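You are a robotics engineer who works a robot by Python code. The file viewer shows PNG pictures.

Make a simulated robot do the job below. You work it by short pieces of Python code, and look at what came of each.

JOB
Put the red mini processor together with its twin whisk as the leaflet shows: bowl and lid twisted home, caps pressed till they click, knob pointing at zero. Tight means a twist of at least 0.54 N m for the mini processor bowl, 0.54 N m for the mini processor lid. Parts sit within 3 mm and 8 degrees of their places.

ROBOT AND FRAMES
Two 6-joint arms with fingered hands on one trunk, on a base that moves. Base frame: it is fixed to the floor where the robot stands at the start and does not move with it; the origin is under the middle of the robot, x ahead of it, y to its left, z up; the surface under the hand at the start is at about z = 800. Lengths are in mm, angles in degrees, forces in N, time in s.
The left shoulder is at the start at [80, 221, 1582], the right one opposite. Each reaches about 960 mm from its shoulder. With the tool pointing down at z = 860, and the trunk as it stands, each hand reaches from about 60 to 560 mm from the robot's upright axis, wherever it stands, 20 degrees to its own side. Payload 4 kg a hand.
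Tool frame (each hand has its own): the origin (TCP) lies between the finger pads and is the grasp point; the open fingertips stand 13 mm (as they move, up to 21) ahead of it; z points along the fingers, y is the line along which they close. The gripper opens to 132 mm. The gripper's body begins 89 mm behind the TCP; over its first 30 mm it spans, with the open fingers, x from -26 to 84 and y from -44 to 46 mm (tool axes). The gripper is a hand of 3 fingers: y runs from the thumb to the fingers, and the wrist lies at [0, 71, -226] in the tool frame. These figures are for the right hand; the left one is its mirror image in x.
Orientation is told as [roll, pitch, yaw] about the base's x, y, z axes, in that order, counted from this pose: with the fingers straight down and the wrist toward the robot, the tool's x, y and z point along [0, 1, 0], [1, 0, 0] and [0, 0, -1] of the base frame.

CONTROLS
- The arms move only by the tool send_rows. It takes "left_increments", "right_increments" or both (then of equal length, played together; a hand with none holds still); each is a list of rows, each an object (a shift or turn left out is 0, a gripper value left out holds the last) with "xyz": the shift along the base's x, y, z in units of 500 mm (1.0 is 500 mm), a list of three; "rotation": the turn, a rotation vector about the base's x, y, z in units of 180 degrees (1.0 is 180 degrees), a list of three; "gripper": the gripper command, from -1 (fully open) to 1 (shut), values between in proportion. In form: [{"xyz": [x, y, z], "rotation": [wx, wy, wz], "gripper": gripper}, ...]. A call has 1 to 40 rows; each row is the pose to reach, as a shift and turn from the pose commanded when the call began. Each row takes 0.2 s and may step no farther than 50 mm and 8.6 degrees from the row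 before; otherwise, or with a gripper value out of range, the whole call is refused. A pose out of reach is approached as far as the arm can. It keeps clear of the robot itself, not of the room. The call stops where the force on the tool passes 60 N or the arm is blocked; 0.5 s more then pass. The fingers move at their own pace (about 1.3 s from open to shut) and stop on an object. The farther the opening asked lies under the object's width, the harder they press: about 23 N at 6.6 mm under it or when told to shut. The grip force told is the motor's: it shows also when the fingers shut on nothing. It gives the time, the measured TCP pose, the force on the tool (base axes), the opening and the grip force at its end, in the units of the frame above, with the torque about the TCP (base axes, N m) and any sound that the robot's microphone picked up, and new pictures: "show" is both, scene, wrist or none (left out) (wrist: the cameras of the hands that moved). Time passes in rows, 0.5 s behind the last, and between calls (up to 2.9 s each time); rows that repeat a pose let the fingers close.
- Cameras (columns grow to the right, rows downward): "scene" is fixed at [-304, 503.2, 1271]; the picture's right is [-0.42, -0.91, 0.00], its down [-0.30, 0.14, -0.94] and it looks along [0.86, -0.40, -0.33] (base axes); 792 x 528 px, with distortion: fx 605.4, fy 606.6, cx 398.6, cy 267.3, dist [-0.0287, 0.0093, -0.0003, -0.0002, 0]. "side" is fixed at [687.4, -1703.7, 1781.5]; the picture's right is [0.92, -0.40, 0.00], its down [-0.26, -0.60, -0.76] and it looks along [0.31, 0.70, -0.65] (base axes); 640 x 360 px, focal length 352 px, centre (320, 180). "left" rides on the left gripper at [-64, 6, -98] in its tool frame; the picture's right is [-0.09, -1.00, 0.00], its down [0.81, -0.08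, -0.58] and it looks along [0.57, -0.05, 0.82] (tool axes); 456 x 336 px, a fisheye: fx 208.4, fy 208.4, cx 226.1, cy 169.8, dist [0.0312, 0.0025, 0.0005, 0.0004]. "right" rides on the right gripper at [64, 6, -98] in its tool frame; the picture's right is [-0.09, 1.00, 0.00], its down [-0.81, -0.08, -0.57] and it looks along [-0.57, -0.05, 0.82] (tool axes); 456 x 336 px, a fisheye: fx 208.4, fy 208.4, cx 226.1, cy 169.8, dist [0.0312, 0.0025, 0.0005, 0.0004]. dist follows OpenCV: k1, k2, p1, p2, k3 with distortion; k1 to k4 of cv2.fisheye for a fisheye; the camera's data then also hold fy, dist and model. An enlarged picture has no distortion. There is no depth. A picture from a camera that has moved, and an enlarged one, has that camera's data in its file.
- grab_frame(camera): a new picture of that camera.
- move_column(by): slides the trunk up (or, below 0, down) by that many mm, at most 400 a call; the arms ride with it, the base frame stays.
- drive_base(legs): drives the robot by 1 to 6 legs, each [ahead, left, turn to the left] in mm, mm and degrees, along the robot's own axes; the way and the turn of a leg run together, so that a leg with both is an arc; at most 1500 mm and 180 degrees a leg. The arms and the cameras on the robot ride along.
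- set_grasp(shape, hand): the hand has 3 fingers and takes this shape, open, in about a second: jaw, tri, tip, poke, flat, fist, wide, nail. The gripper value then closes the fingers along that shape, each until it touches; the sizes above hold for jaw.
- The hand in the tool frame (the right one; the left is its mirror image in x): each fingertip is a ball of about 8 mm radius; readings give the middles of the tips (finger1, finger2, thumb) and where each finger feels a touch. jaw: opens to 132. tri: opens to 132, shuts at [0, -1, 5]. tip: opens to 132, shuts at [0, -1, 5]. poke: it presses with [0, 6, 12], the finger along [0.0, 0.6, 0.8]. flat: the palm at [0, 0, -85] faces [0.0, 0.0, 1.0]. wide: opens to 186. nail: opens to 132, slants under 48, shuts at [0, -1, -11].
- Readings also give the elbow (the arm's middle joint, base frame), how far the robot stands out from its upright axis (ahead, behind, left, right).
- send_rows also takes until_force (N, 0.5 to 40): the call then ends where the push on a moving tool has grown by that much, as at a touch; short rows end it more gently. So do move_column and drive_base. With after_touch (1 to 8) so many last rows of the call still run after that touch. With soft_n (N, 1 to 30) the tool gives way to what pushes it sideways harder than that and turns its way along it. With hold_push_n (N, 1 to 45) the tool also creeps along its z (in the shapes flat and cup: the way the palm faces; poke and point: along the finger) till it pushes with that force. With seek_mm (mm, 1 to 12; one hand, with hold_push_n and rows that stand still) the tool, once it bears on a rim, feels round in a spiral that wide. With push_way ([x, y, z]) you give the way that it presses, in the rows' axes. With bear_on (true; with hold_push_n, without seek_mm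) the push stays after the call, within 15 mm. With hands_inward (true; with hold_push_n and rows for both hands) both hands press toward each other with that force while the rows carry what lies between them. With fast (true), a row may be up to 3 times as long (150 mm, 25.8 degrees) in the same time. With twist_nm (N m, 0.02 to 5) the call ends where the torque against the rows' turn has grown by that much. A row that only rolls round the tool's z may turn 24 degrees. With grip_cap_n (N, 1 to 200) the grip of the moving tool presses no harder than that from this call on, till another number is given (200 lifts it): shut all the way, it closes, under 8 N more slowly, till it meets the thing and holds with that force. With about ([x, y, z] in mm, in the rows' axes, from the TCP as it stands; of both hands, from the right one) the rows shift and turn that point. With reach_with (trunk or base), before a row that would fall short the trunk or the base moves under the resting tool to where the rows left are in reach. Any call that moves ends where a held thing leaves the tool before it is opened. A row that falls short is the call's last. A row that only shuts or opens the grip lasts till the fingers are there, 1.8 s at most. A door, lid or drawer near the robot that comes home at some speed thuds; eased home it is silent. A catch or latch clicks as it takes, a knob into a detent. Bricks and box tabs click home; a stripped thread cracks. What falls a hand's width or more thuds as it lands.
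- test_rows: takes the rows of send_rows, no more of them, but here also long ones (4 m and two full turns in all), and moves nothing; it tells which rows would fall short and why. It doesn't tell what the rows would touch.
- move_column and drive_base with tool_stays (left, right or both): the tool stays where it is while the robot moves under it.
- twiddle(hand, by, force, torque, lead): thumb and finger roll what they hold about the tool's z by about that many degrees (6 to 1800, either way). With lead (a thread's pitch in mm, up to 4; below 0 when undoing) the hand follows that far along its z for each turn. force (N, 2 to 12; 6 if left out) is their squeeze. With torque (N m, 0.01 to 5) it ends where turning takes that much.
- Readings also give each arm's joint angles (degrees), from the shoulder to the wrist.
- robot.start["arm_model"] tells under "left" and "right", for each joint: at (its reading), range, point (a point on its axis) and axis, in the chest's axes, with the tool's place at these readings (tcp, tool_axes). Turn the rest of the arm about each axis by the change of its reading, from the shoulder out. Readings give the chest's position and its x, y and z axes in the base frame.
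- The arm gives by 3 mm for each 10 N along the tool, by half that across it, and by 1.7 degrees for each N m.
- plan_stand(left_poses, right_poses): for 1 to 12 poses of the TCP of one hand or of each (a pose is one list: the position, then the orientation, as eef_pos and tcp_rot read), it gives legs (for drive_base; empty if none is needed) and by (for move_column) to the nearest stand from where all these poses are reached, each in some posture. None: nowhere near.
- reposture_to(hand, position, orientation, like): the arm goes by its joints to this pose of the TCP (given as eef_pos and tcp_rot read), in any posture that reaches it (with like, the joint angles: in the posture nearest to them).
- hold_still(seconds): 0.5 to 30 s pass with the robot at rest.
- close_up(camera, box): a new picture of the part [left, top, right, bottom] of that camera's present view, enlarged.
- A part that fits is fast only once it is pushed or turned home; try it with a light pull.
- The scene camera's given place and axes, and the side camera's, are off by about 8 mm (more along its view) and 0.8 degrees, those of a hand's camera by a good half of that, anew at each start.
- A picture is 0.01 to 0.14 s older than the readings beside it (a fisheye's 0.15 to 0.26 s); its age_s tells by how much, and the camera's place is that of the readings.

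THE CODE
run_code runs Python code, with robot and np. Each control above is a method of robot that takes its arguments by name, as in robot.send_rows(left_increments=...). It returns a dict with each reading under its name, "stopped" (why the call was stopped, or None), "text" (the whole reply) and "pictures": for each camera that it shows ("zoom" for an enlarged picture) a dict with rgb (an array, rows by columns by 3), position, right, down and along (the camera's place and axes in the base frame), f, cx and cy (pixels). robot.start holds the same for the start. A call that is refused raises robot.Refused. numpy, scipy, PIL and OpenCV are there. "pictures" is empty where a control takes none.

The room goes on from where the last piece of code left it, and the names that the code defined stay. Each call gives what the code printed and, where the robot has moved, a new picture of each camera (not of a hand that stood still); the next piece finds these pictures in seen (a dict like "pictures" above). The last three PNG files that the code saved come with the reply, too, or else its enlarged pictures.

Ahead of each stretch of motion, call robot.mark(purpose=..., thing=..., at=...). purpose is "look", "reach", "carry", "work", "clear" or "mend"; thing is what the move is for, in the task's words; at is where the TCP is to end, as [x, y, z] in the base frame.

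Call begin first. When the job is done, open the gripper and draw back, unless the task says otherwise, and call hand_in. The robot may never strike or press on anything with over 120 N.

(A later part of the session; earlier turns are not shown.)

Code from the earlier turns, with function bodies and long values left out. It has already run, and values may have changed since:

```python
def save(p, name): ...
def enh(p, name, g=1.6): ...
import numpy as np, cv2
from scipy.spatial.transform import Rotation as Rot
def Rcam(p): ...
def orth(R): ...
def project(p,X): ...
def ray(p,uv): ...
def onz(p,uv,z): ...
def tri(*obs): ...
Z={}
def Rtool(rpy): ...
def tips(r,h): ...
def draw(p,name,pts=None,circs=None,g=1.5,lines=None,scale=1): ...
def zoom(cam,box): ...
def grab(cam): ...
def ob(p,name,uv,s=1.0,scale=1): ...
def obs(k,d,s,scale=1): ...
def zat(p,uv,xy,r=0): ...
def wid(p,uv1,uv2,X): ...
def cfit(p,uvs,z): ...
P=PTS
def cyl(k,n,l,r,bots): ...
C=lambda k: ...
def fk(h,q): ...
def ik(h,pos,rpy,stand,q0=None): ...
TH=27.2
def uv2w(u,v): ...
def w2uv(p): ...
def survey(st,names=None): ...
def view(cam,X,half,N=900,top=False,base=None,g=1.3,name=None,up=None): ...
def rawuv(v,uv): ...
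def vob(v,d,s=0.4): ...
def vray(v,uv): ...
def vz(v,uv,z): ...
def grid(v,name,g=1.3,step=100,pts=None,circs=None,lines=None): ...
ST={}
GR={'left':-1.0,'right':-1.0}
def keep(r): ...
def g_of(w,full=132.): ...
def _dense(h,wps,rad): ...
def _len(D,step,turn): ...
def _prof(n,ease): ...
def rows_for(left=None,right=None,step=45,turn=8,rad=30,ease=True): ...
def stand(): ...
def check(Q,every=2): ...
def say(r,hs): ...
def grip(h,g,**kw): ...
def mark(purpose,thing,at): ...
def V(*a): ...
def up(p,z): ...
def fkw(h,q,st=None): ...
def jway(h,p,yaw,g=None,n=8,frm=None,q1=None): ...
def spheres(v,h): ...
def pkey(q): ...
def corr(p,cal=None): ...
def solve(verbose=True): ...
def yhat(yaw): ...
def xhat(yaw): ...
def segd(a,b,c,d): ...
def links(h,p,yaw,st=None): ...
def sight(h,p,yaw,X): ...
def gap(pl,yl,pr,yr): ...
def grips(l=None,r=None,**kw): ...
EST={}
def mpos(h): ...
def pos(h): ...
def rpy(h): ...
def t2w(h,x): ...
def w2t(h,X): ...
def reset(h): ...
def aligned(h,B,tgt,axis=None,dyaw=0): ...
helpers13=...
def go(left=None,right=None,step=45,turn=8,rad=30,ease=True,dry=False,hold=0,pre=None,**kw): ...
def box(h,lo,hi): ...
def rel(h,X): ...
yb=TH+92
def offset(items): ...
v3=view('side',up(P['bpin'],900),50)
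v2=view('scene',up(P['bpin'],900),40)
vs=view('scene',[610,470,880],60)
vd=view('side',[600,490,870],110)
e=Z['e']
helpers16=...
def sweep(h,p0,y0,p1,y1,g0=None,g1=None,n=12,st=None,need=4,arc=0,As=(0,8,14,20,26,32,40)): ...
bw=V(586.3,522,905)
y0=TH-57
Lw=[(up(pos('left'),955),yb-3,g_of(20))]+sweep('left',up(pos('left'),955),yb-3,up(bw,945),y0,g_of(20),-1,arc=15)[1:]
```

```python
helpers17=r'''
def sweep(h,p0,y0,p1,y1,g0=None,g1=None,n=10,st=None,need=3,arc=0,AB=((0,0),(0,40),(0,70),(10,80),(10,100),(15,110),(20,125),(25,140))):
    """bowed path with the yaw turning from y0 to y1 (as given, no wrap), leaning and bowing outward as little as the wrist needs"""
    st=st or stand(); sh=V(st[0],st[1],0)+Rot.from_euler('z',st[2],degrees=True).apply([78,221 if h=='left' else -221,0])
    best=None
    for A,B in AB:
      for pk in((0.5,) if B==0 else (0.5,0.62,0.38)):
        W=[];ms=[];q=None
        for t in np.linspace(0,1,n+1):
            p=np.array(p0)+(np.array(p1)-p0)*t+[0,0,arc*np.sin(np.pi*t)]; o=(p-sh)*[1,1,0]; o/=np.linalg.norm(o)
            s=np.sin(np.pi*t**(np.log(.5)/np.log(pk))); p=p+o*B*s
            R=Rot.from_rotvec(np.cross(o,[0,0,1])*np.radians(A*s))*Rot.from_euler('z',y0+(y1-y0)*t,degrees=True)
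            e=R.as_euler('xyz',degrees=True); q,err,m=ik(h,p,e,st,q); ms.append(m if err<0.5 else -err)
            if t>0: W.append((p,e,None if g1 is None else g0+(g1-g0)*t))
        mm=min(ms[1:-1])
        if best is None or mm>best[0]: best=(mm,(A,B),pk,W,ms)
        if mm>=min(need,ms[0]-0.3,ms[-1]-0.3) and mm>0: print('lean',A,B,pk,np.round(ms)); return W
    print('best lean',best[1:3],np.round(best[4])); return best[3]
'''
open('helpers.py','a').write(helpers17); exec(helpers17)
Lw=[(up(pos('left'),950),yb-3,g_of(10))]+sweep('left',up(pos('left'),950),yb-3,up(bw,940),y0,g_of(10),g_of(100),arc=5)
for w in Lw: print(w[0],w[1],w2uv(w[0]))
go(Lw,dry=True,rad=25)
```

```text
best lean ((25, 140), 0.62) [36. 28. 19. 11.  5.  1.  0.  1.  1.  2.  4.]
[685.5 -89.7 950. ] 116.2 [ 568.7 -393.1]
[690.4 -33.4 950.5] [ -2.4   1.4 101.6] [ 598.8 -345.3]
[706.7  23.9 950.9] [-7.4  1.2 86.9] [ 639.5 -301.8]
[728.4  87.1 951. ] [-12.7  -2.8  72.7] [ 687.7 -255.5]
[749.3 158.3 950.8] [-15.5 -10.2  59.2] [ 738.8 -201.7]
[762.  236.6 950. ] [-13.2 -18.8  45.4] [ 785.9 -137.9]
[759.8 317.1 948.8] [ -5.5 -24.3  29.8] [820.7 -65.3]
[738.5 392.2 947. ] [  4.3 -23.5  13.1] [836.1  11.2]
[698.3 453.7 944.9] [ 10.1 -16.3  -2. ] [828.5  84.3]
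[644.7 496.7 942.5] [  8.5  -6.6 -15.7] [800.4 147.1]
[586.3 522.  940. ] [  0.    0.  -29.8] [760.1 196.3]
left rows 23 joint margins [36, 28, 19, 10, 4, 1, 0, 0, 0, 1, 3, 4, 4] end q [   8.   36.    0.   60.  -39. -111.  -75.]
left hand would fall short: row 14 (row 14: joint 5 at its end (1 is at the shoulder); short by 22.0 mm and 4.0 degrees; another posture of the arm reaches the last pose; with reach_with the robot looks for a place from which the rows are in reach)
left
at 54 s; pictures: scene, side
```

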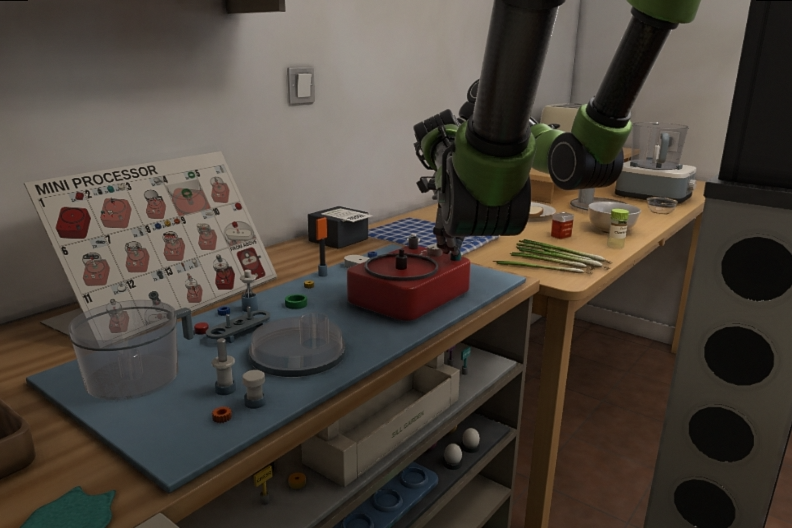

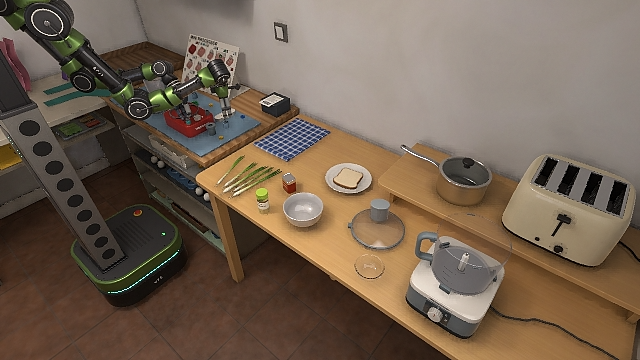

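```python
st0=stand(); st1=(*st0[:3],st0[3]+55); st2=(*st0[:3],1580)
for y in(-55,-60,-65): print(y,ik('left',up(bw,895),[0,0,TH+y],st1))
y0=TH-60
W=sweep('left',up(pos('left'),965),yb,up(bw,945),y0,g_of(10),g_of(100),arc=-8,st=st1)
for w in W: print(w[0],w[1],w2uv(w[0]))
print('carry'); W2=sweep('left',up(bw,977),y0,up(P['shaft'],1015),y0+170,st=st2,arc=0)
for w in W2: print(w[0],w[1],w2uv(w[0]))
print([ (y,round(ik('left',up(P['shaft'],966),[0,0,TH+y],st2)[2])) for y in range(-150,140,15)])
```

```text
-55 (array([  8.6,  41.5,   0. ,  33.7, -35.2, -94.8, -60.4]), 5.229319705204537e-13, 20.241761665328568)
-60 (array([  8.3,  39.5,   0. ,  37.4, -36.7, -93.4, -65.2]), 2.616513658814159e-13, 21.57847265160359)
-65 (array([  8.1,  37.6,   0. ,  40.8, -37.9, -91.8, -69.8]), 1.5315091920818418e-12, 23.238262056577042)
lean 20 125 0.62 [36. 35. 25. 16. 10.  6.  6.  7.  8. 10. 13.]
[688.8 -32.9 960.5] [ -1.9   1.2 104. ] [ 597.6 -344.1]
[702.3  24.9 956.3] [-5.9  1.1 88.7] [ 636.  -298.9]
[720.6  87.8 952.5] [-10.2  -2.   73.8] [ 681.1 -251.3]
[738.2 157.9 949.4] [-12.4  -8.1  59.3] [ 728.7 -197. ]
[748.5 234.4 947. ] [-10.5 -15.   44.6] [ 772.9 -133.7]
[745.5 312.8 945.4] [ -4.1 -19.5  28.7] [806.  -62.5]
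[725.4 386.4 944.5] [  3.7 -18.7  12.2] [821.8  12.1]
[688.5 447.9 944.3] [  8.4 -12.8  -3.3] [817.1  83.7]
[639.5 492.9 944.5] [  7.   -5.  -17.9] [794.  146.1]
[586.3 522.  945. ] [  0.    0.  -32.8] [760.1 196.3]
carry
lean 0 70 0.62 [22. 11.  5.  4.  4.  5. 10. 18. 29. 40. 30.]
[602.5 477.1 980.8] [  0.    0.  -15.8] [754. 149.]
[624.  434.  984.6] [0.  0.  1.2] [753.4 100.8]
[648.8 389.8 988.4] [ 0.   0.  18.2] [755.2  50.1]
[674.5 342.6 992.2] [ 0.   0.  35.2] [756.5  -3.6]
[697.9 291.3 996. ] [ 0.   0.  52.2] [753.9 -59.9]
[715.2 236.3 999.8] [ 0.   0.  69.2] [ 744.1 -116.7]
[ 723.1  179.4 1003.6] [ 0.   0.  86.2] [ 725.1 -171. ]
[ 719.9  123.5 1007.4] [  0.    0.  103.2] [ 696.7 -219.2]
[ 706.4   71.7 1011.2] [  0.    0.  120.2] [ 661.  -259.1]
[ 686.5   25.8 1015. ] [  0.    0.  137.2] [ 622.4 -290.9]
[(-150, 36), (-135, 27), (-120, 20), (-105, 14), (-90, 9), (-75, 7), (-60, 7), (-45, 8), (-30, 8), (-15, 7), (0, 8), (15, 10), (30, 15), (45, 22), (60, 30), (75, 38), (90, 46), (105, 40), (120, 21), (135, 0)]
at 54 s; pictures: none, as the robot has not moved
```

```python
helpers18=r'''
def column(by,**kw):
    r=keep(robot.move_column(by=float(by),**kw))
    for h in('left','right'):
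        if h in EST and not kw: EST[h]=EST[h]+[0,0,by]; EST[h]+=0.35*(mpos(h)-EST[h])
    say(r,['left','right']); return r
def shape(h,s):
    r=keep(robot.set_grasp(shape=s,hand=h)); GR[h]=-1.0; say(r,[h]); return r
'''
open('helpers.py','a').write(helpers18); exec(helpers18)
mark('clear','button',up(pos('left'),965))
r=column(55)
W=sweep('left',pos('left'),rpy('left')[2],up(bw,945),y0,GR['left'],-1,arc=-5,AB=((20,125),))
mark('reach','mini processor bowl',up(bw,945))
r=go(W,rad=25)
r=shape('left','wide')
gl=grab('left')
v1=view('left',up(bw,900),115,top=True,base=gl); grid(v1,'z1.png',pts=[bw],circs=[[*bw,72.3],[*bw[:2],812,66.5]],g=1.5)
v2=view('scene',up(bw,930),130); grid(v2,'z2.png',pts=tips(ST,'left'),circs=[[*bw,72.3]],g=1.8)
```

```text
left t 55.4 pos [686.4, -89.5, 962.2] rot [-0.4, 0.0, 119.0] F [-0.5, -0.2, 0.4] T [0.05, 0.04, 0.0] w 3.8 grip 0.1 tips [[-12.2, 10.4, 4.9], [11.9, 8.6, 4.8], [0.4, -10.9, 4.4]] chest z 1498.3
right t 55.4 pos [864.1, -195.2, 1009.1] rot [0.2, -0.1, -92.8] F [-0.4, -0.1, 0.6] T [-0.01, -0.01, -0.02] w 45.6 grip 0.1 tips [[11.9, 30.9, 4.6], [-12.4, 31.0, 4.6], [-0.1, -31.8, 4.4]] chest z 1498.3
lean 20 125 0.62 [36. 35. 25. 16.  9.  6.  6.  7.  8. 10. 13.]
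  (left est [586.1 522.1 945.8] meas-plan [-0.5  0.4  2.4] [ 0.   0.2 -0.1] )
left t 61.1 pos [585.8, 522.4, 947.4] rot [0.0, 0.2, -32.9] F [0.2, 0.2, 0.1] T [0.0, 0.04, 0.04] w 131.8 grip 0.1 tips [[-12.1, 73.9, 5.2], [11.3, 73.4, 5.4], [0.1, -74.8, 3.9]] chest z 1497.3
  > left joints allow a turn about the tool's z of: [90.0, -40.0]
left t 62.0 pos [585.8, 522.2, 947.4] rot [0.0, 0.2, -32.9] F [-0.8, -0.4, -0.2] T [0.02, -0.02, 0.0] w 184.1 grip 0.3 tips [[-12.2, 100.8, -12.2], [12.0, 100.6, -12.0], [-0.1, -102.6, -14.0]] chest z 1497.3
at 62 s; pictures: scene, right, left, side, z1.png, z2.png
```

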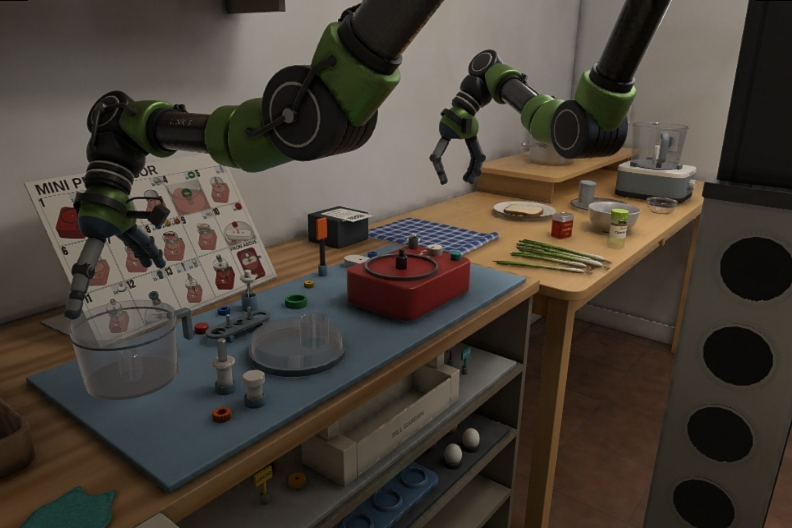

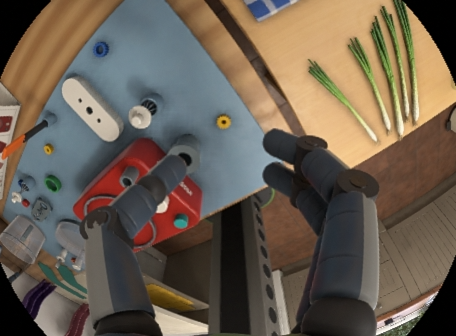

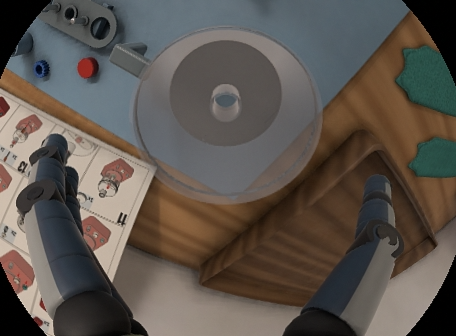

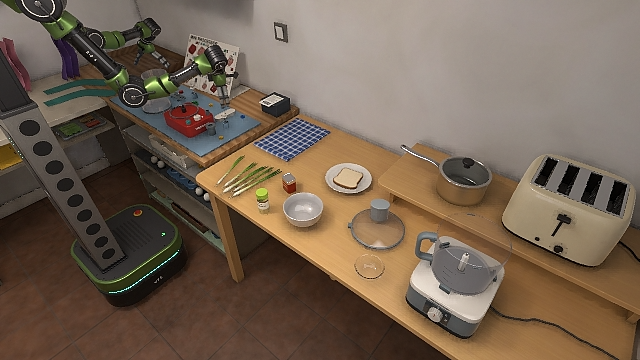

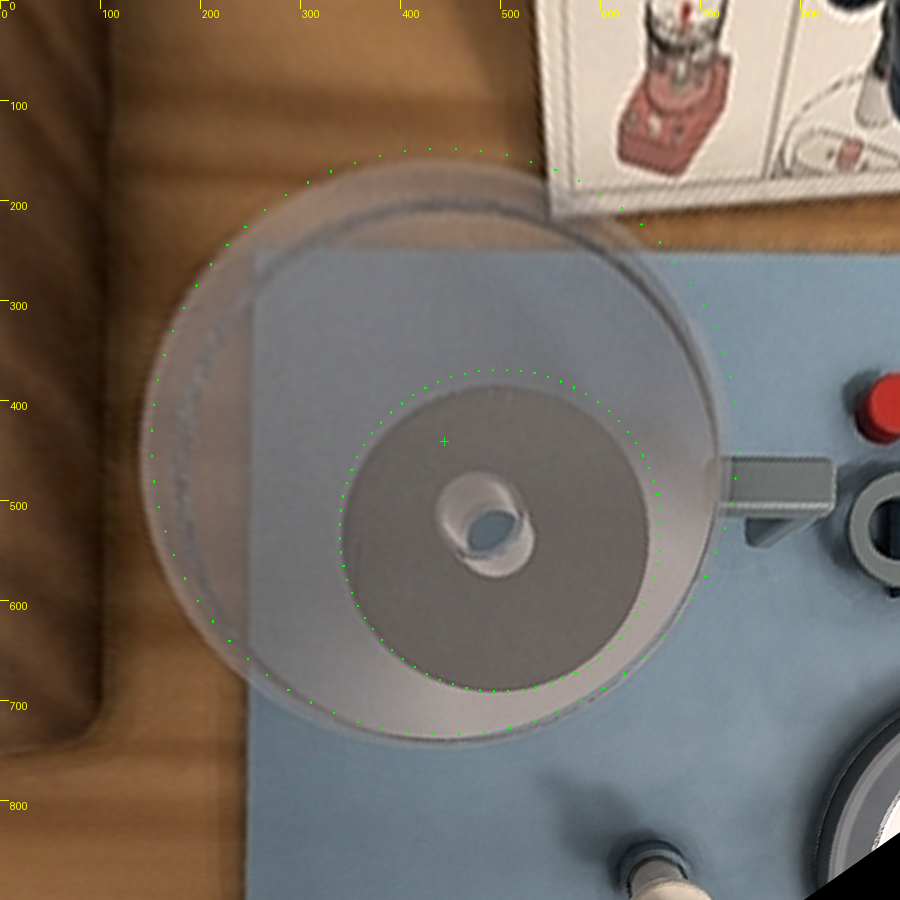

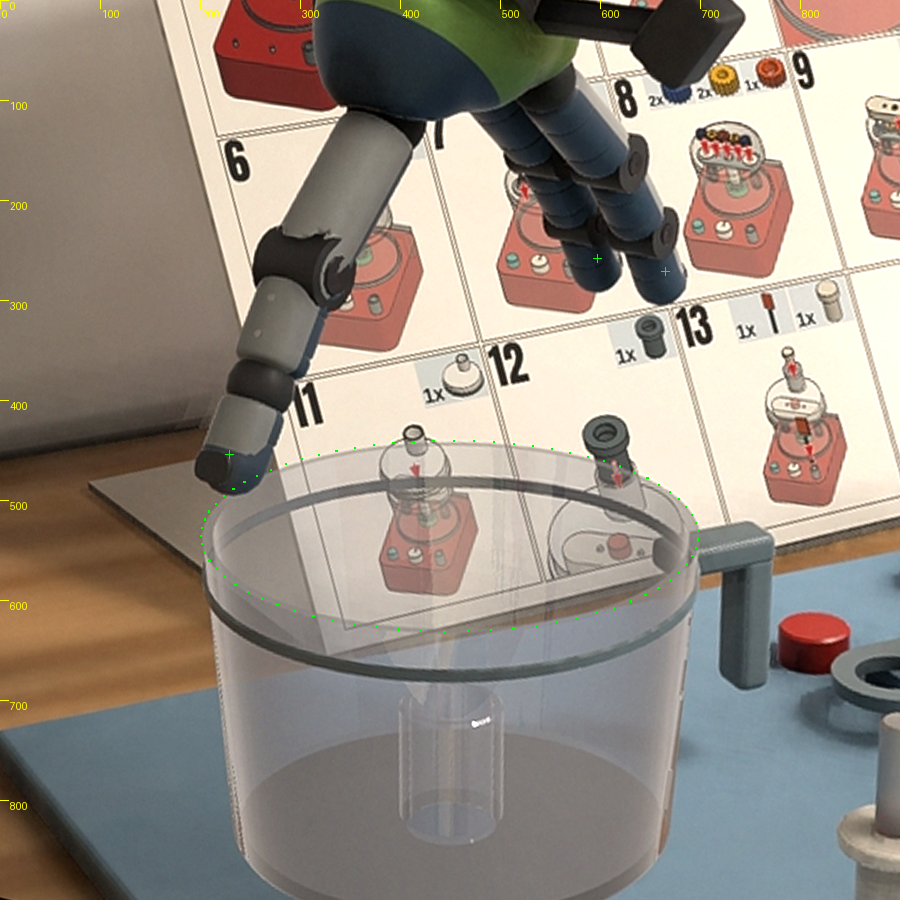

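```python
c1=rel('left',vz(v1,(434,452),905+(mpos('left')-pos('left'))[2])); print(c1)
bw=V(583.6,522.2,905)
g=up(bw,898)
mark('reach','mini processor bowl',g)
r=go([(g,y0,g_of(162,186))],step=15,until_force=8)
if not r['stopped']: r=grips(l=g_of(128,186))
v2=view('scene',up(bw,910),110); grid(v2,'z2.png',pts=tips(ST,'left'),circs=[[*bw,72.3]],g=1.8)
```

```text
[582.9 522.5 905. ]
  (left est [583.4 521.9 897.8] meas-plan [-0.6 -0.9 -0.5] [ 0.   0.2 -0.1] )
left t 64.5 pos [583.0, 521.3, 897.5] rot [0.0, 0.2, -32.9] F [-0.3, 1.2, 0.0] T [0.04, 0.01, -0.02] w 162.0 grip 0.0 tips [[-12.1, 88.9, -3.7], [12.1, 88.6, -3.7], [-0.5, -89.4, -5.2]] chest z 1497.3
  > left joints allow a turn about the tool's z of: [100.0, -30.0]
left t 65.9 pos [584.1, 521.5, 899.2] rot [0.0, 0.3, -32.8] F [0.1, 1.6, 2.0] T [0.08, 0.12, 0.05] w 146.1 grip 23.3 tips [[-12.3, 76.2, 4.2], [11.7, 75.7, 3.5], [0.0, -80.6, 0.1]] chest z 1497.4
  > left_mean force: [0.05, 0.37, 1.32]
  > left_touch: [[-10.9, 70.3, -8.1], [9.9, 69.5, -7.8], [0.6, -72.1, -6.7]]
  > right_mean force: [0.1, 0.1, 0.19]
  > left joints allow a turn about the tool's z of: [100.0, -30.0]
at 66 s; pictures: scene, left, side, z2.png
```

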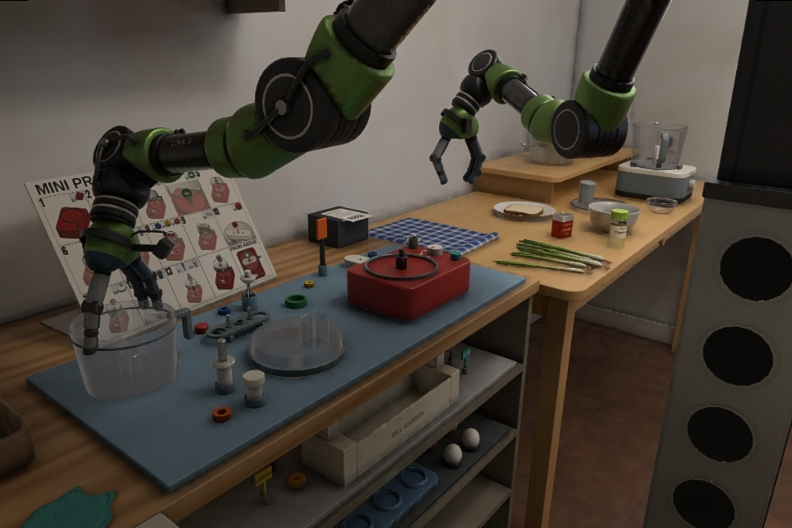

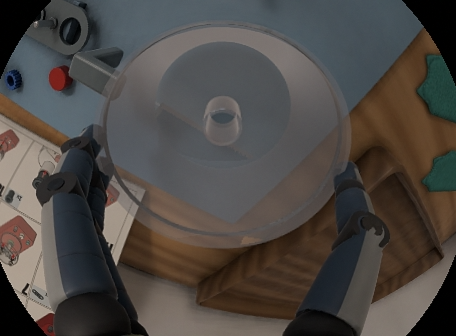

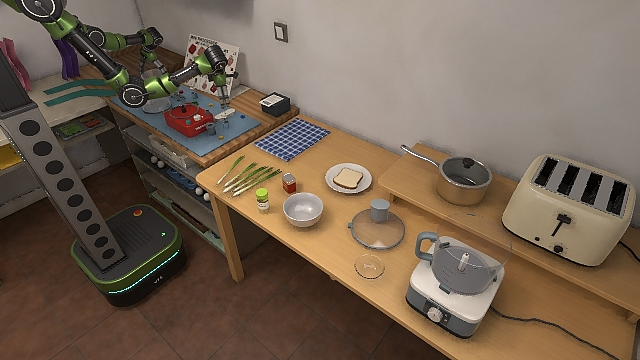

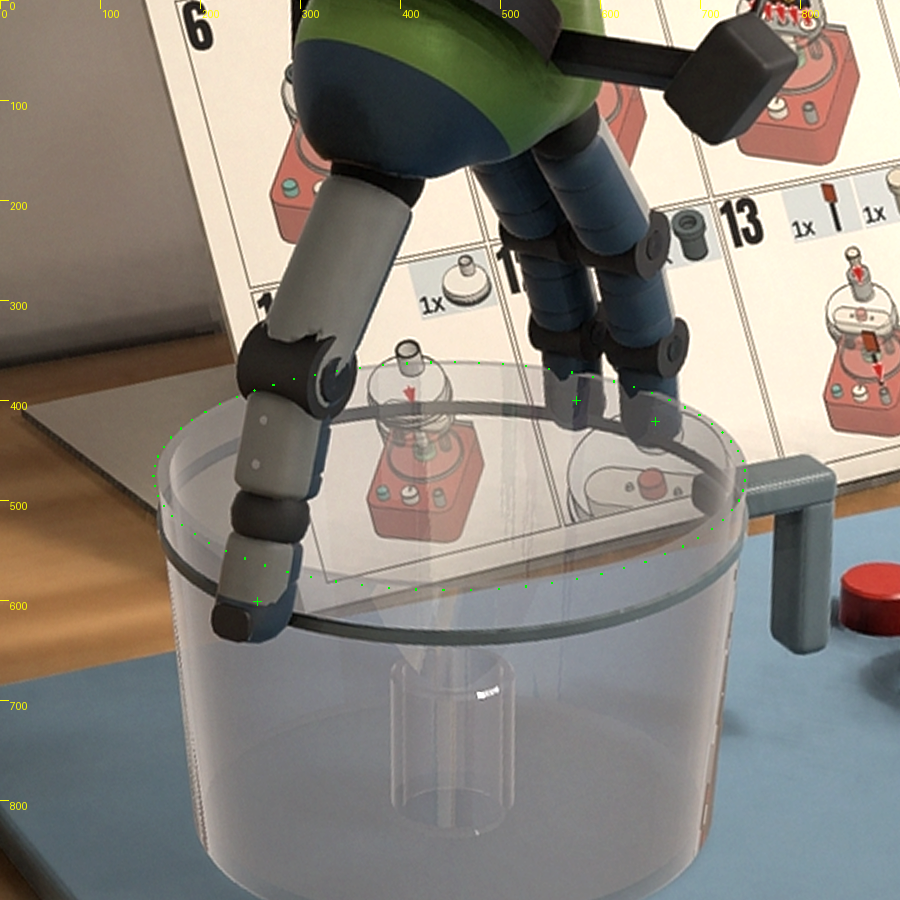

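```python
mark('carry','mini processor bowl',pos('left')+[0,0,83])
r=column(83)
c=up(bw,905+83)
v2=view('scene',up(bw,960),110); grid(v2,'z2.png',pts=tips(ST,'left'),circs=[[*c,72.3],[*c[:2],812+83,66.5]],g=1.8)
```

```text
left t 67.7 pos [583.8, 521.6, 981.2] rot [0.0, 0.1, -32.8] F [0.2, -1.1, -2.1] T [0.02, 0.01, 0.01] w 146.2 grip 23.2 tips [[-12.3, 76.2, 4.2], [11.7, 75.7, 3.5], [0.0, -80.6, 0.1]] chest z 1581.7
right t 67.7 pos [863.8, -194.2, 1092.2] rot [0.2, -0.1, -92.8] F [-0.2, 0.1, -0.9] T [-0.02, 0.0, -0.01] w 45.6 grip 0.0 tips [[11.9, 30.9, 4.6], [-12.4, 31.0, 4.6], [-0.1, -31.8, 4.4]] chest z 1581.7
  > left_touch: [[-10.6, 69.3, -7.1], [10.4, 69.7, -7.5], [0.2, -71.7, -5.1]]
at 68 s; pictures: scene, right, left, side, z2.png
```

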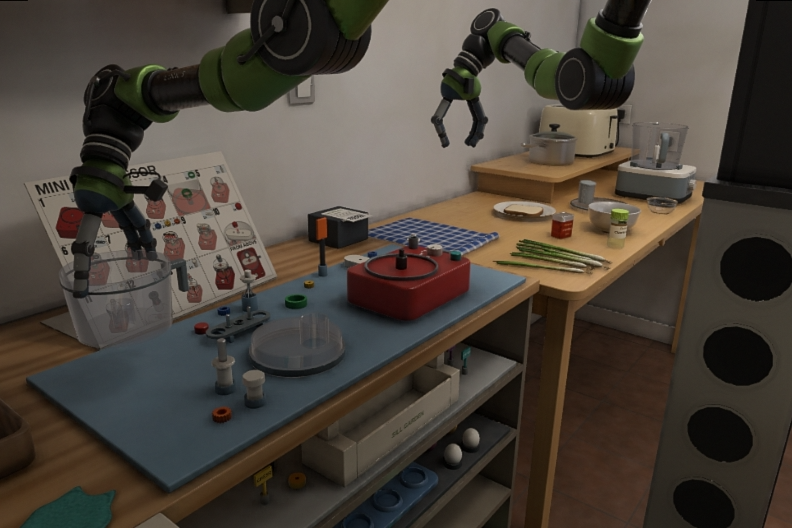

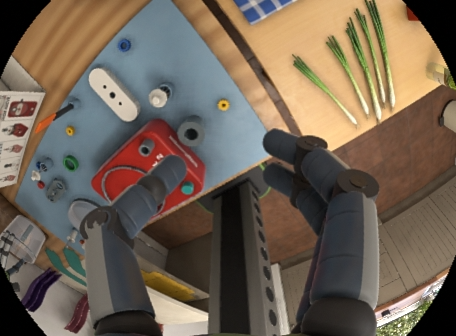

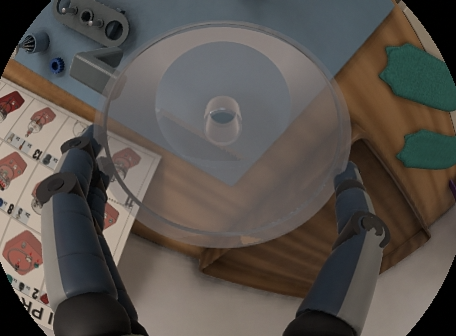

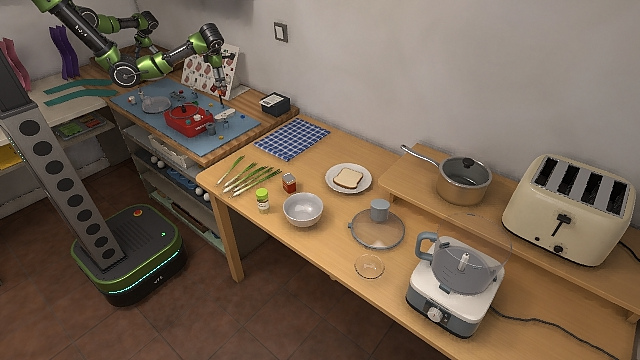

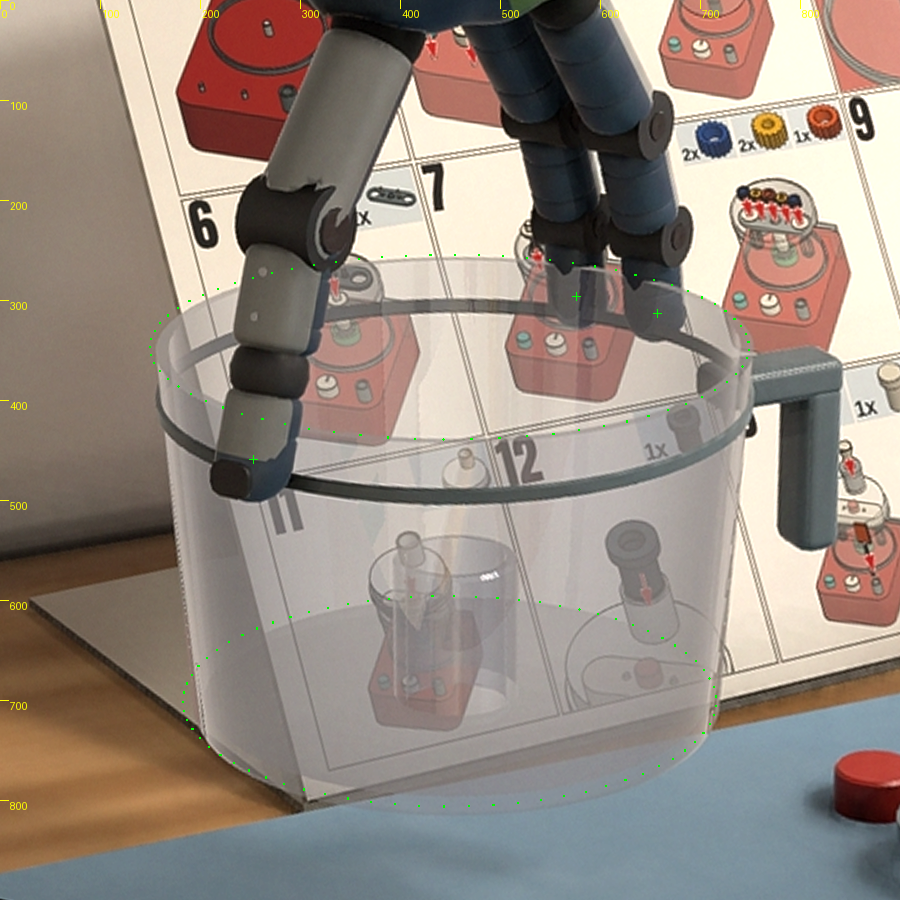

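```python
y1=rpy('left')[2]+89.6+80
W2=sweep('left',pos('left'),rpy('left')[2],up(P['shaft'],1019),y1,arc=8,AB=((0,75),(0,85),(5,85)),need=2)
print(gap(up(P['shaft'],1000),y1,pos('right'),rpy('right')[2]),gap(up(P['shaft'],970),TH+30,pos('right'),rpy('right')[2]))
go(W2,dry=True,rad=25)
mark('carry','mini processor bowl',W2[-1][0])
r=go(W2,rad=25,step=35,turn=7.5)
c=up(P['shaft'],1019+7)
v1=view('left',up(P['shaft'],925),45); grid(v1,'z1.png',pts=[P['coupT']],g=1.5)
v2=view('scene',up(P['shaft'],940),85); grid(v2,'z2.png',pts=[P['coupT']],circs=[[*c[:2],932,64.5]],g=1.8)
v3=view('side',up(P['shaft'],940),95); grid(v3,'z3.png',pts=[P['coupT']],circs=[[*c[:2],932,64.5]],g=1.3)
```

```text
best lean ((0, 75), 0.62) [21. 10.  3.  1.  1.  3.  9. 17. 28. 39. 31.]
202 199
left rows 23 joint margins [18, 8, 3, 1, 1, 3, 7, 14, 24, 34, 43, 31, 31] end q [-35.  15.   0.  84.  24. -66. 141.]
left hand would fall short: row 6, 7, 8, 9 (row 6: joint 5 at its end (1 is at the shoulder); short by 9.0 mm and 3.0 degrees; another posture of the arm reaches the last pose; with reach_with the robot looks for a place from which the rows are in reach)
left 
  (left off plan by [-49.6 389.1 -24.7] [   0.2    0.1 -128.2] )
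left t 69.9 pos [636.9, 414.9, 994.3] rot [0.2, 0.1, 8.6] F [0.3, -1.0, -1.1] T [0.01, 0.0, 0.01] w 146.2 grip 22.9 tips [[-12.3, 76.2, 4.2], [11.7, 75.7, 3.5], [0.6, -79.9, 1.0]] chest z 1581.8
  > left_touch: [[-10.7, 69.7, -6.6], [10.1, 69.6, -7.2], [-0.3, -71.3, -6.2]]
  > left hand out of reach, approached as far as the arm can: row 7 (row 7: joint 5 at its end (1 is at the shoulder); short by 24.0 mm and 8.0 degrees)
  > left joints allow a turn about the tool's z of: [150.0, -10.0]
Traceback (most recent call last):
  File "code61", line 9, in <module>
    v1=view('left',up(P['shaft'],925),45); grid(v1,'z1.png',pts=[P['coupT']],g=1.5)
Refused: -184 is not a number from 0 to 336
at 70 s; pictures: scene, left, side
```

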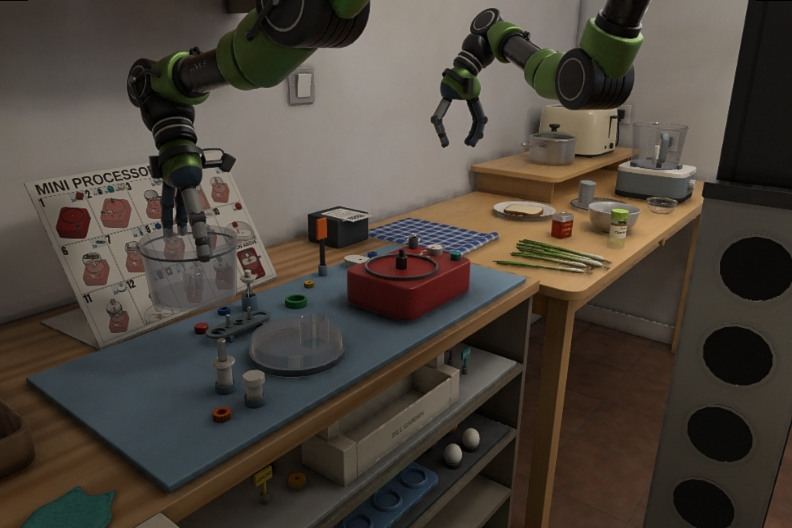

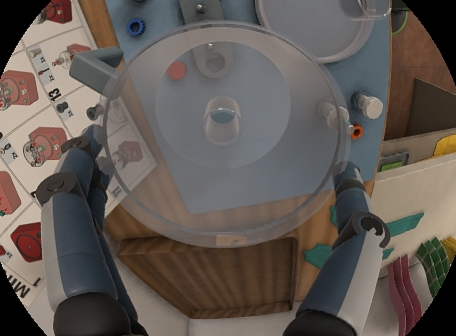

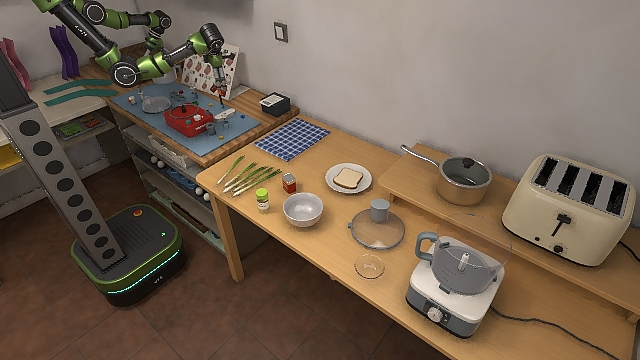

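```python
helpers19=helpers13.replace("    for k in rows: rows[k]+= [rows[k][-1]]*hold\n","""    txt=robot.test_rows(**{k:v[:40] for k,v in rows.items()})['text']
    if 'every row is in reach' not in txt:
        for h in(pre or {}): EST[h]=old[h][0]; GR[h]=old[h][2]
        check(Q); raise RuntimeError(txt.split('fingertips')[0])
    for k in rows: rows[k]+= [rows[k][-1]]*hold
""")
open('helpers.py','a').write(helpers19); exec(helpers19)
print(ST['left_joint angles'])
W2=[(V(680,365,988),28),(V(715,295,992),52),(V(735,215,1003),78),(V(727,130,1016),105),(up(P['shaft'],1019),y1)]
go(W2,dry=True,rad=40)
```

```text
[0.6, 42.3, 0.0, 35.9, -13.8, -115.8, -21.0]
left rows 18 joint margins [5, -7.1, -7.2, -0.5, -10.1, -28.7, -51.3, -75.7, -94.5, -97.6] end q [-34.  58.   0.   2.  35. -53. 124.]
left hand would fall short: row 3, 4, 5 (row 3: the arm is stretched; short by 11.0 mm and 3.0 degrees; another posture of the arm reaches the last pose; with reach_with the robot looks for a place from which the rows are in reach)
left
at 70 s; pictures: scene, side
```

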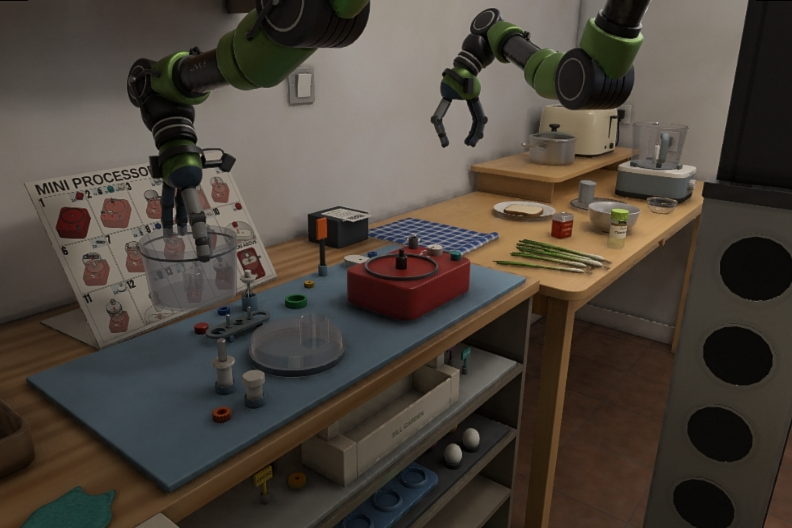

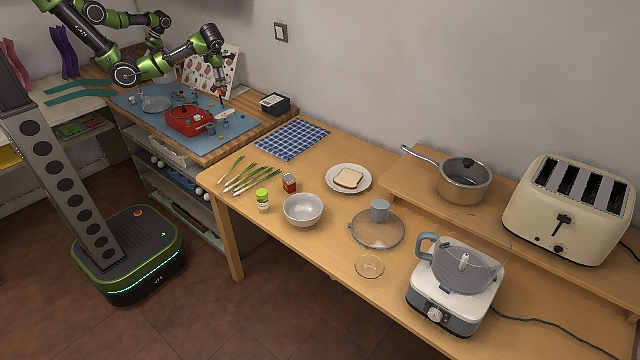

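```python
def try_way(h,W,**kw):
    rows,Q=rows_for(**{h:W},**kw); t=robot.test_rows(**rows)['text']
    return 'every row is in reach' in t, t.split('fingertips')[0][:200]
import io,contextlib
for A,B,dz in((0,30,-6),(0,40,-8),(5,45,-6),(8,50,-6),(10,60,-5),(12,70,-5)):
    with contextlib.redirect_stdout(io.StringIO()) as f_:
        W2=sweep('left',pos('left'),rpy('left')[2],up(P['shaft'],1019),y1,arc=dz,AB=((A,B),),need=50)
    print(A,B,dz,f_.getvalue().strip(),try_way('left',W2,step=35,turn=7.5))
```

```text
0 30 -6 best lean ((0, 30), 0.38) [ 3.  5.  2.  1.  2.  7. 14. 23. 32. 41. 31.] (False, 'left hand would fall short: row 4, 5, 6, 7, 8 (row 4: joint 5 at its end (1 is at the shoulder); short by 23.0 mm and 7.0 degrees; another posture of the arm reaches the last pose; with reach_with the')
0 40 -8 best lean ((0, 40), 0.5) [ 3.  2.  2.  2.  4.  9. 16. 24. 33. 41. 31.] (False, 'left hand would fall short: row 2, 3, 4, 5 (row 2: joint 5 at its end (1 is at the shoulder); short by 21.0 mm and 7.0 degrees; another posture of the arm reaches the last pose; with reach_with the ro')
5 45 -6 lean 5 45 0.38 [ 3.  4.  3.  3.  5. 10. 17. 25. 34. 42. 31.] (True, 'every row is in reach\nleft ')
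8 50 -6 lean 8 50 0.38 [ 3.  4.  3.  4.  7. 12. 18. 26. 35. 43. 31.] (True, 'every row is in reach\nleft ')
10 60 -5 lean 10 60 0.38 [ 3.  5.  5.  6.  8. 13. 20. 27. 35. 43. 31.] (True, 'every row is in reach\nleft ')
12 70 -5 lean 12 70 0.38 [ 3.  6.  6.  8. 11. 15. 21. 29. 36. 43. 31.] (True, 'every row is in reach\nleft ')
at 70 s; pictures: scene, side
```

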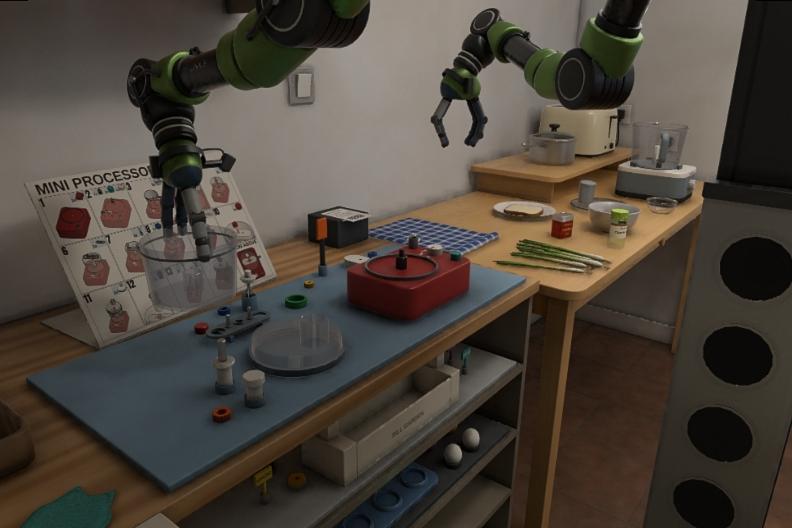

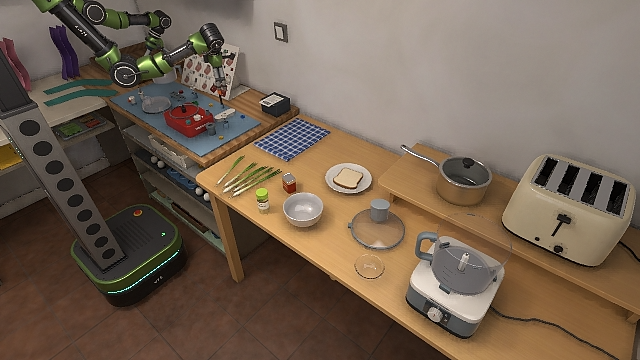

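```python
W2=sweep('left',pos('left'),rpy('left')[2],up(P['shaft'],1024),y1,arc=-5,AB=((9,54),),need=50)
mark('carry','mini processor bowl',W2[-1][0])
r=go(W2,rad=25,step=35,turn=7.5)
c=up(P['shaft'],1024+7)
v1=view('left',up(P['shaft'],935),45); grid(v1,'z1.png',pts=[P['coupT']],g=1.5)
v2=view('scene',up(P['shaft'],950),85); grid(v2,'z2.png',pts=[P['coupT']],circs=[[*c[:2],937,64.5]],g=1.8)
v3=view('side',up(P['shaft'],950),95); grid(v3,'z3.png',pts=[P['coupT']],circs=[[*c[:2],937,64.5]],g=1.3)
```

```text
lean 9 54 0.38 [ 3.  4.  3.  4.  7. 12. 19. 26. 34. 42. 30.]
  (left est [ 686.3   25.8 1024.3] meas-plan [-0.7 -0.1  0.8] [ 0.   0.2 -0.1] )
left t 74.6 pos [685.8, 25.7, 1024.8] rot [0.0, 0.2, 136.7] F [-0.1, -0.1, -1.7] T [0.0, 0.02, 0.0] w 138.6 grip 22.6 tips [[-12.3, 76.2, 4.2], [11.4, 76.1, 2.8], [0.6, -79.9, 1.0]] chest z 1580.9
  > left_touch: [[-11.2, 70.0, -7.6], [10.5, 70.2, -8.0], [0.8, -71.8, -5.8]]
  > left joints allow a turn about the tool's z of: [90.0, -20.0]
at 75 s; pictures: scene, left, side, z1.png, z2.png, z3.png
```

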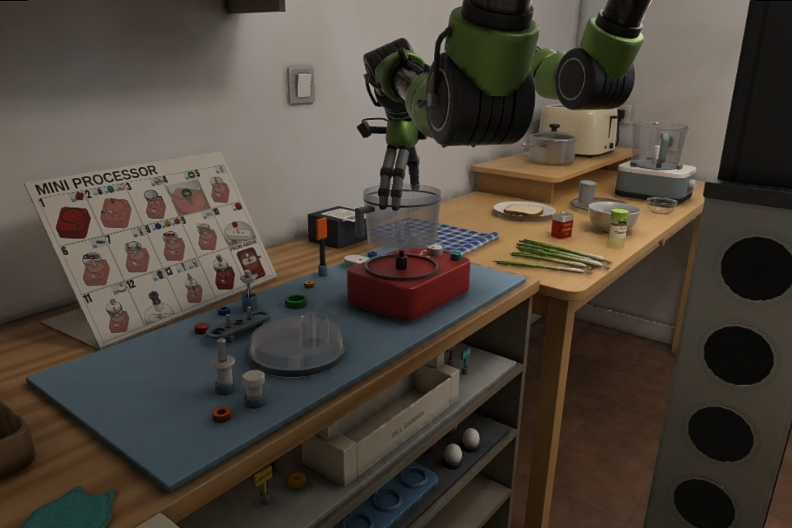

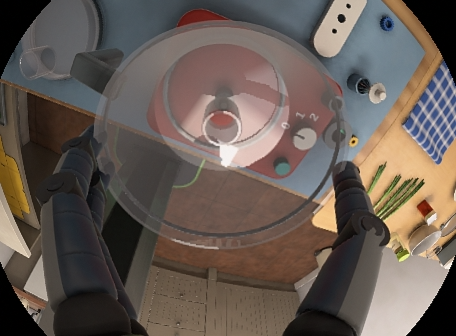

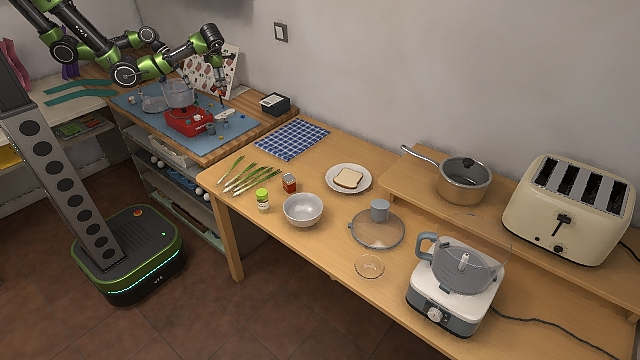

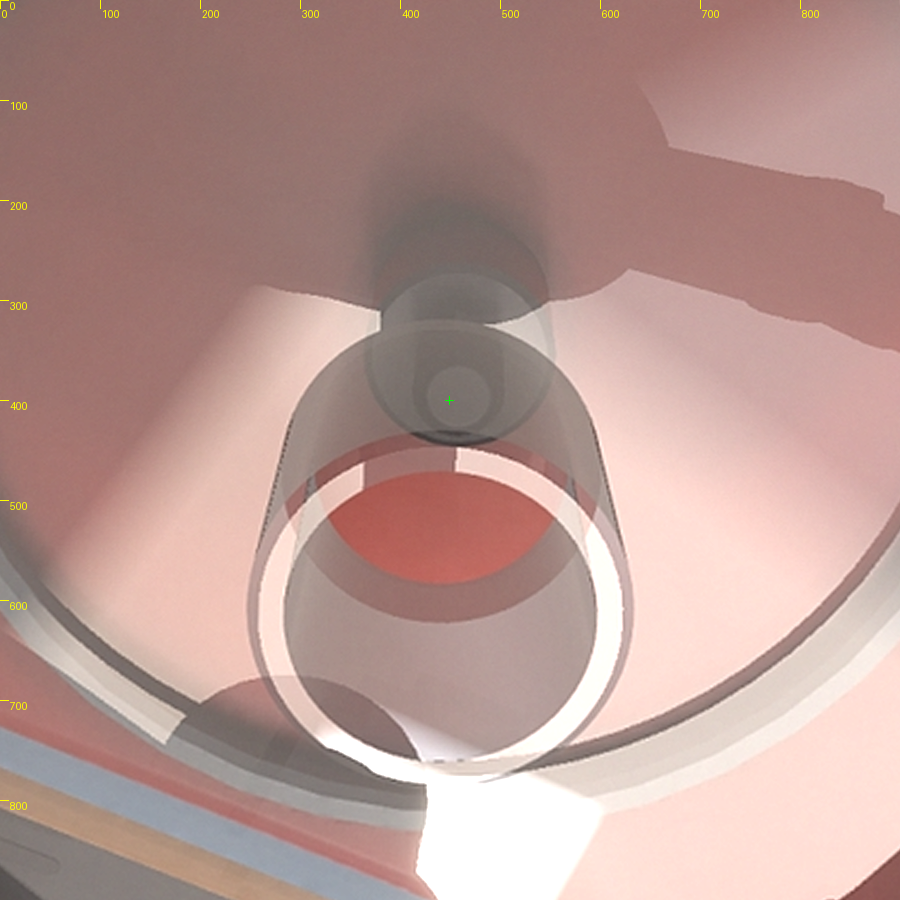

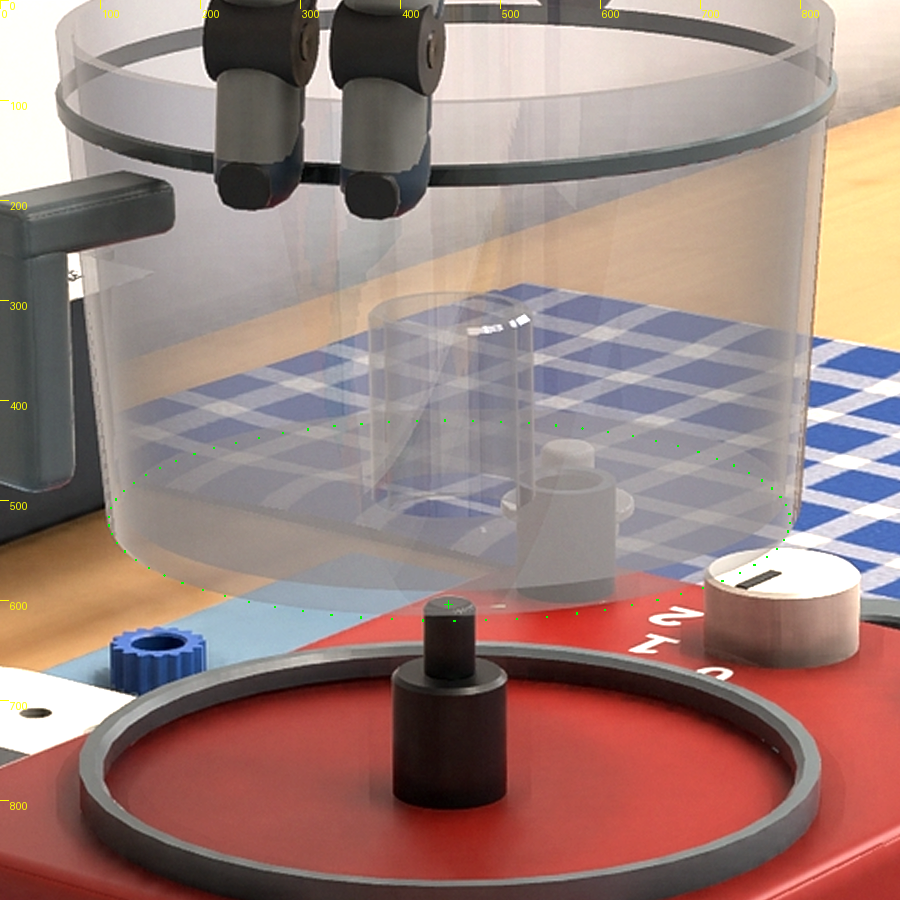

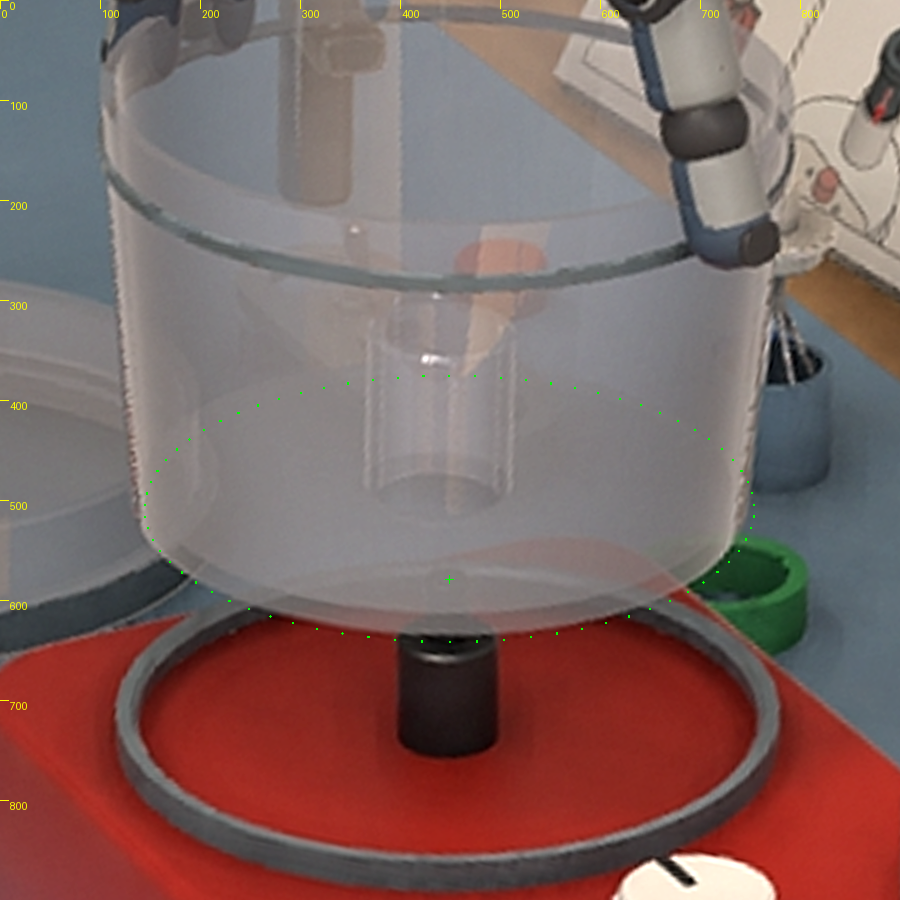

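```python
X=up(P['shaft'],930)
d=offset([(v1,(443,470),(459,396),0.4,X),(v2,(453.5,515),(450.5,770),0.3,X),(v3,(440.5,500),(448.5,720),0.5,X)])
B=up(P['shaft'],938)-d
p1,a1=aligned('left',B,up(P['shaft'],925),V(np.tan(np.radians(1.1)),np.tan(np.radians(0.5)),1)); print(p1,a1)
mark('carry','mini processor bowl',p1-[0,0,43])
r=go([(p1,a1),(p1-[0,0,47],a1)],step=5,rad=2,ease=False,until_force=7)
v2=view('scene',up(P['shaft'],920),85); grid(v2,'z2.png',pts=[P['coupT']],circs=[[*c[:2],882,64.5],[*c[:2],975.5,72]],g=1.8)
v3=view('side',up(P['shaft'],920),95); grid(v3,'z3.png',pts=[P['coupT']],g=1.3)
```

```text
shift [ 1.7 -0.2] residuals [-0. -0. -0.]
[ 686.3   24.8 1011.3] [ -1.1   0.5 136.7]
  (left off plan by [ 0.9 -0.3  6.1] [-0.2  0.2 -0. ] )
STOPPED: stopped in row 13 (left hand): the force on the tool changed by as much as was asked; the commanded pose now lies on the row's line, as far along as the tool got
left t 78.0 pos [687.2, 24.5, 970.4] rot [-1.3, 0.7, 136.7] F [-1.0, -0.9, -1.2] T [-0.07, -0.11, 0.01] w 138.6 grip 22.9 tips [[-12.3, 76.2, 4.2], [11.4, 76.1, 2.8], [0.6, -79.9, 1.0]] chest z 1580.8
  > left_touch: [[-10.8, 70.0, -7.6], [9.7, 69.9, -8.1], [0.4, -72.0, -5.2]]
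  > left joints allow a turn about the tool's z of: [320.0, -20.0]
  > stopped in row 13 (left hand): the force on the tool changed by as much as was asked; the commanded pose now lies on the row's line, as far along as the tool got
at 78 s; pictures: scene, left, side, z2.png, z3.png
```

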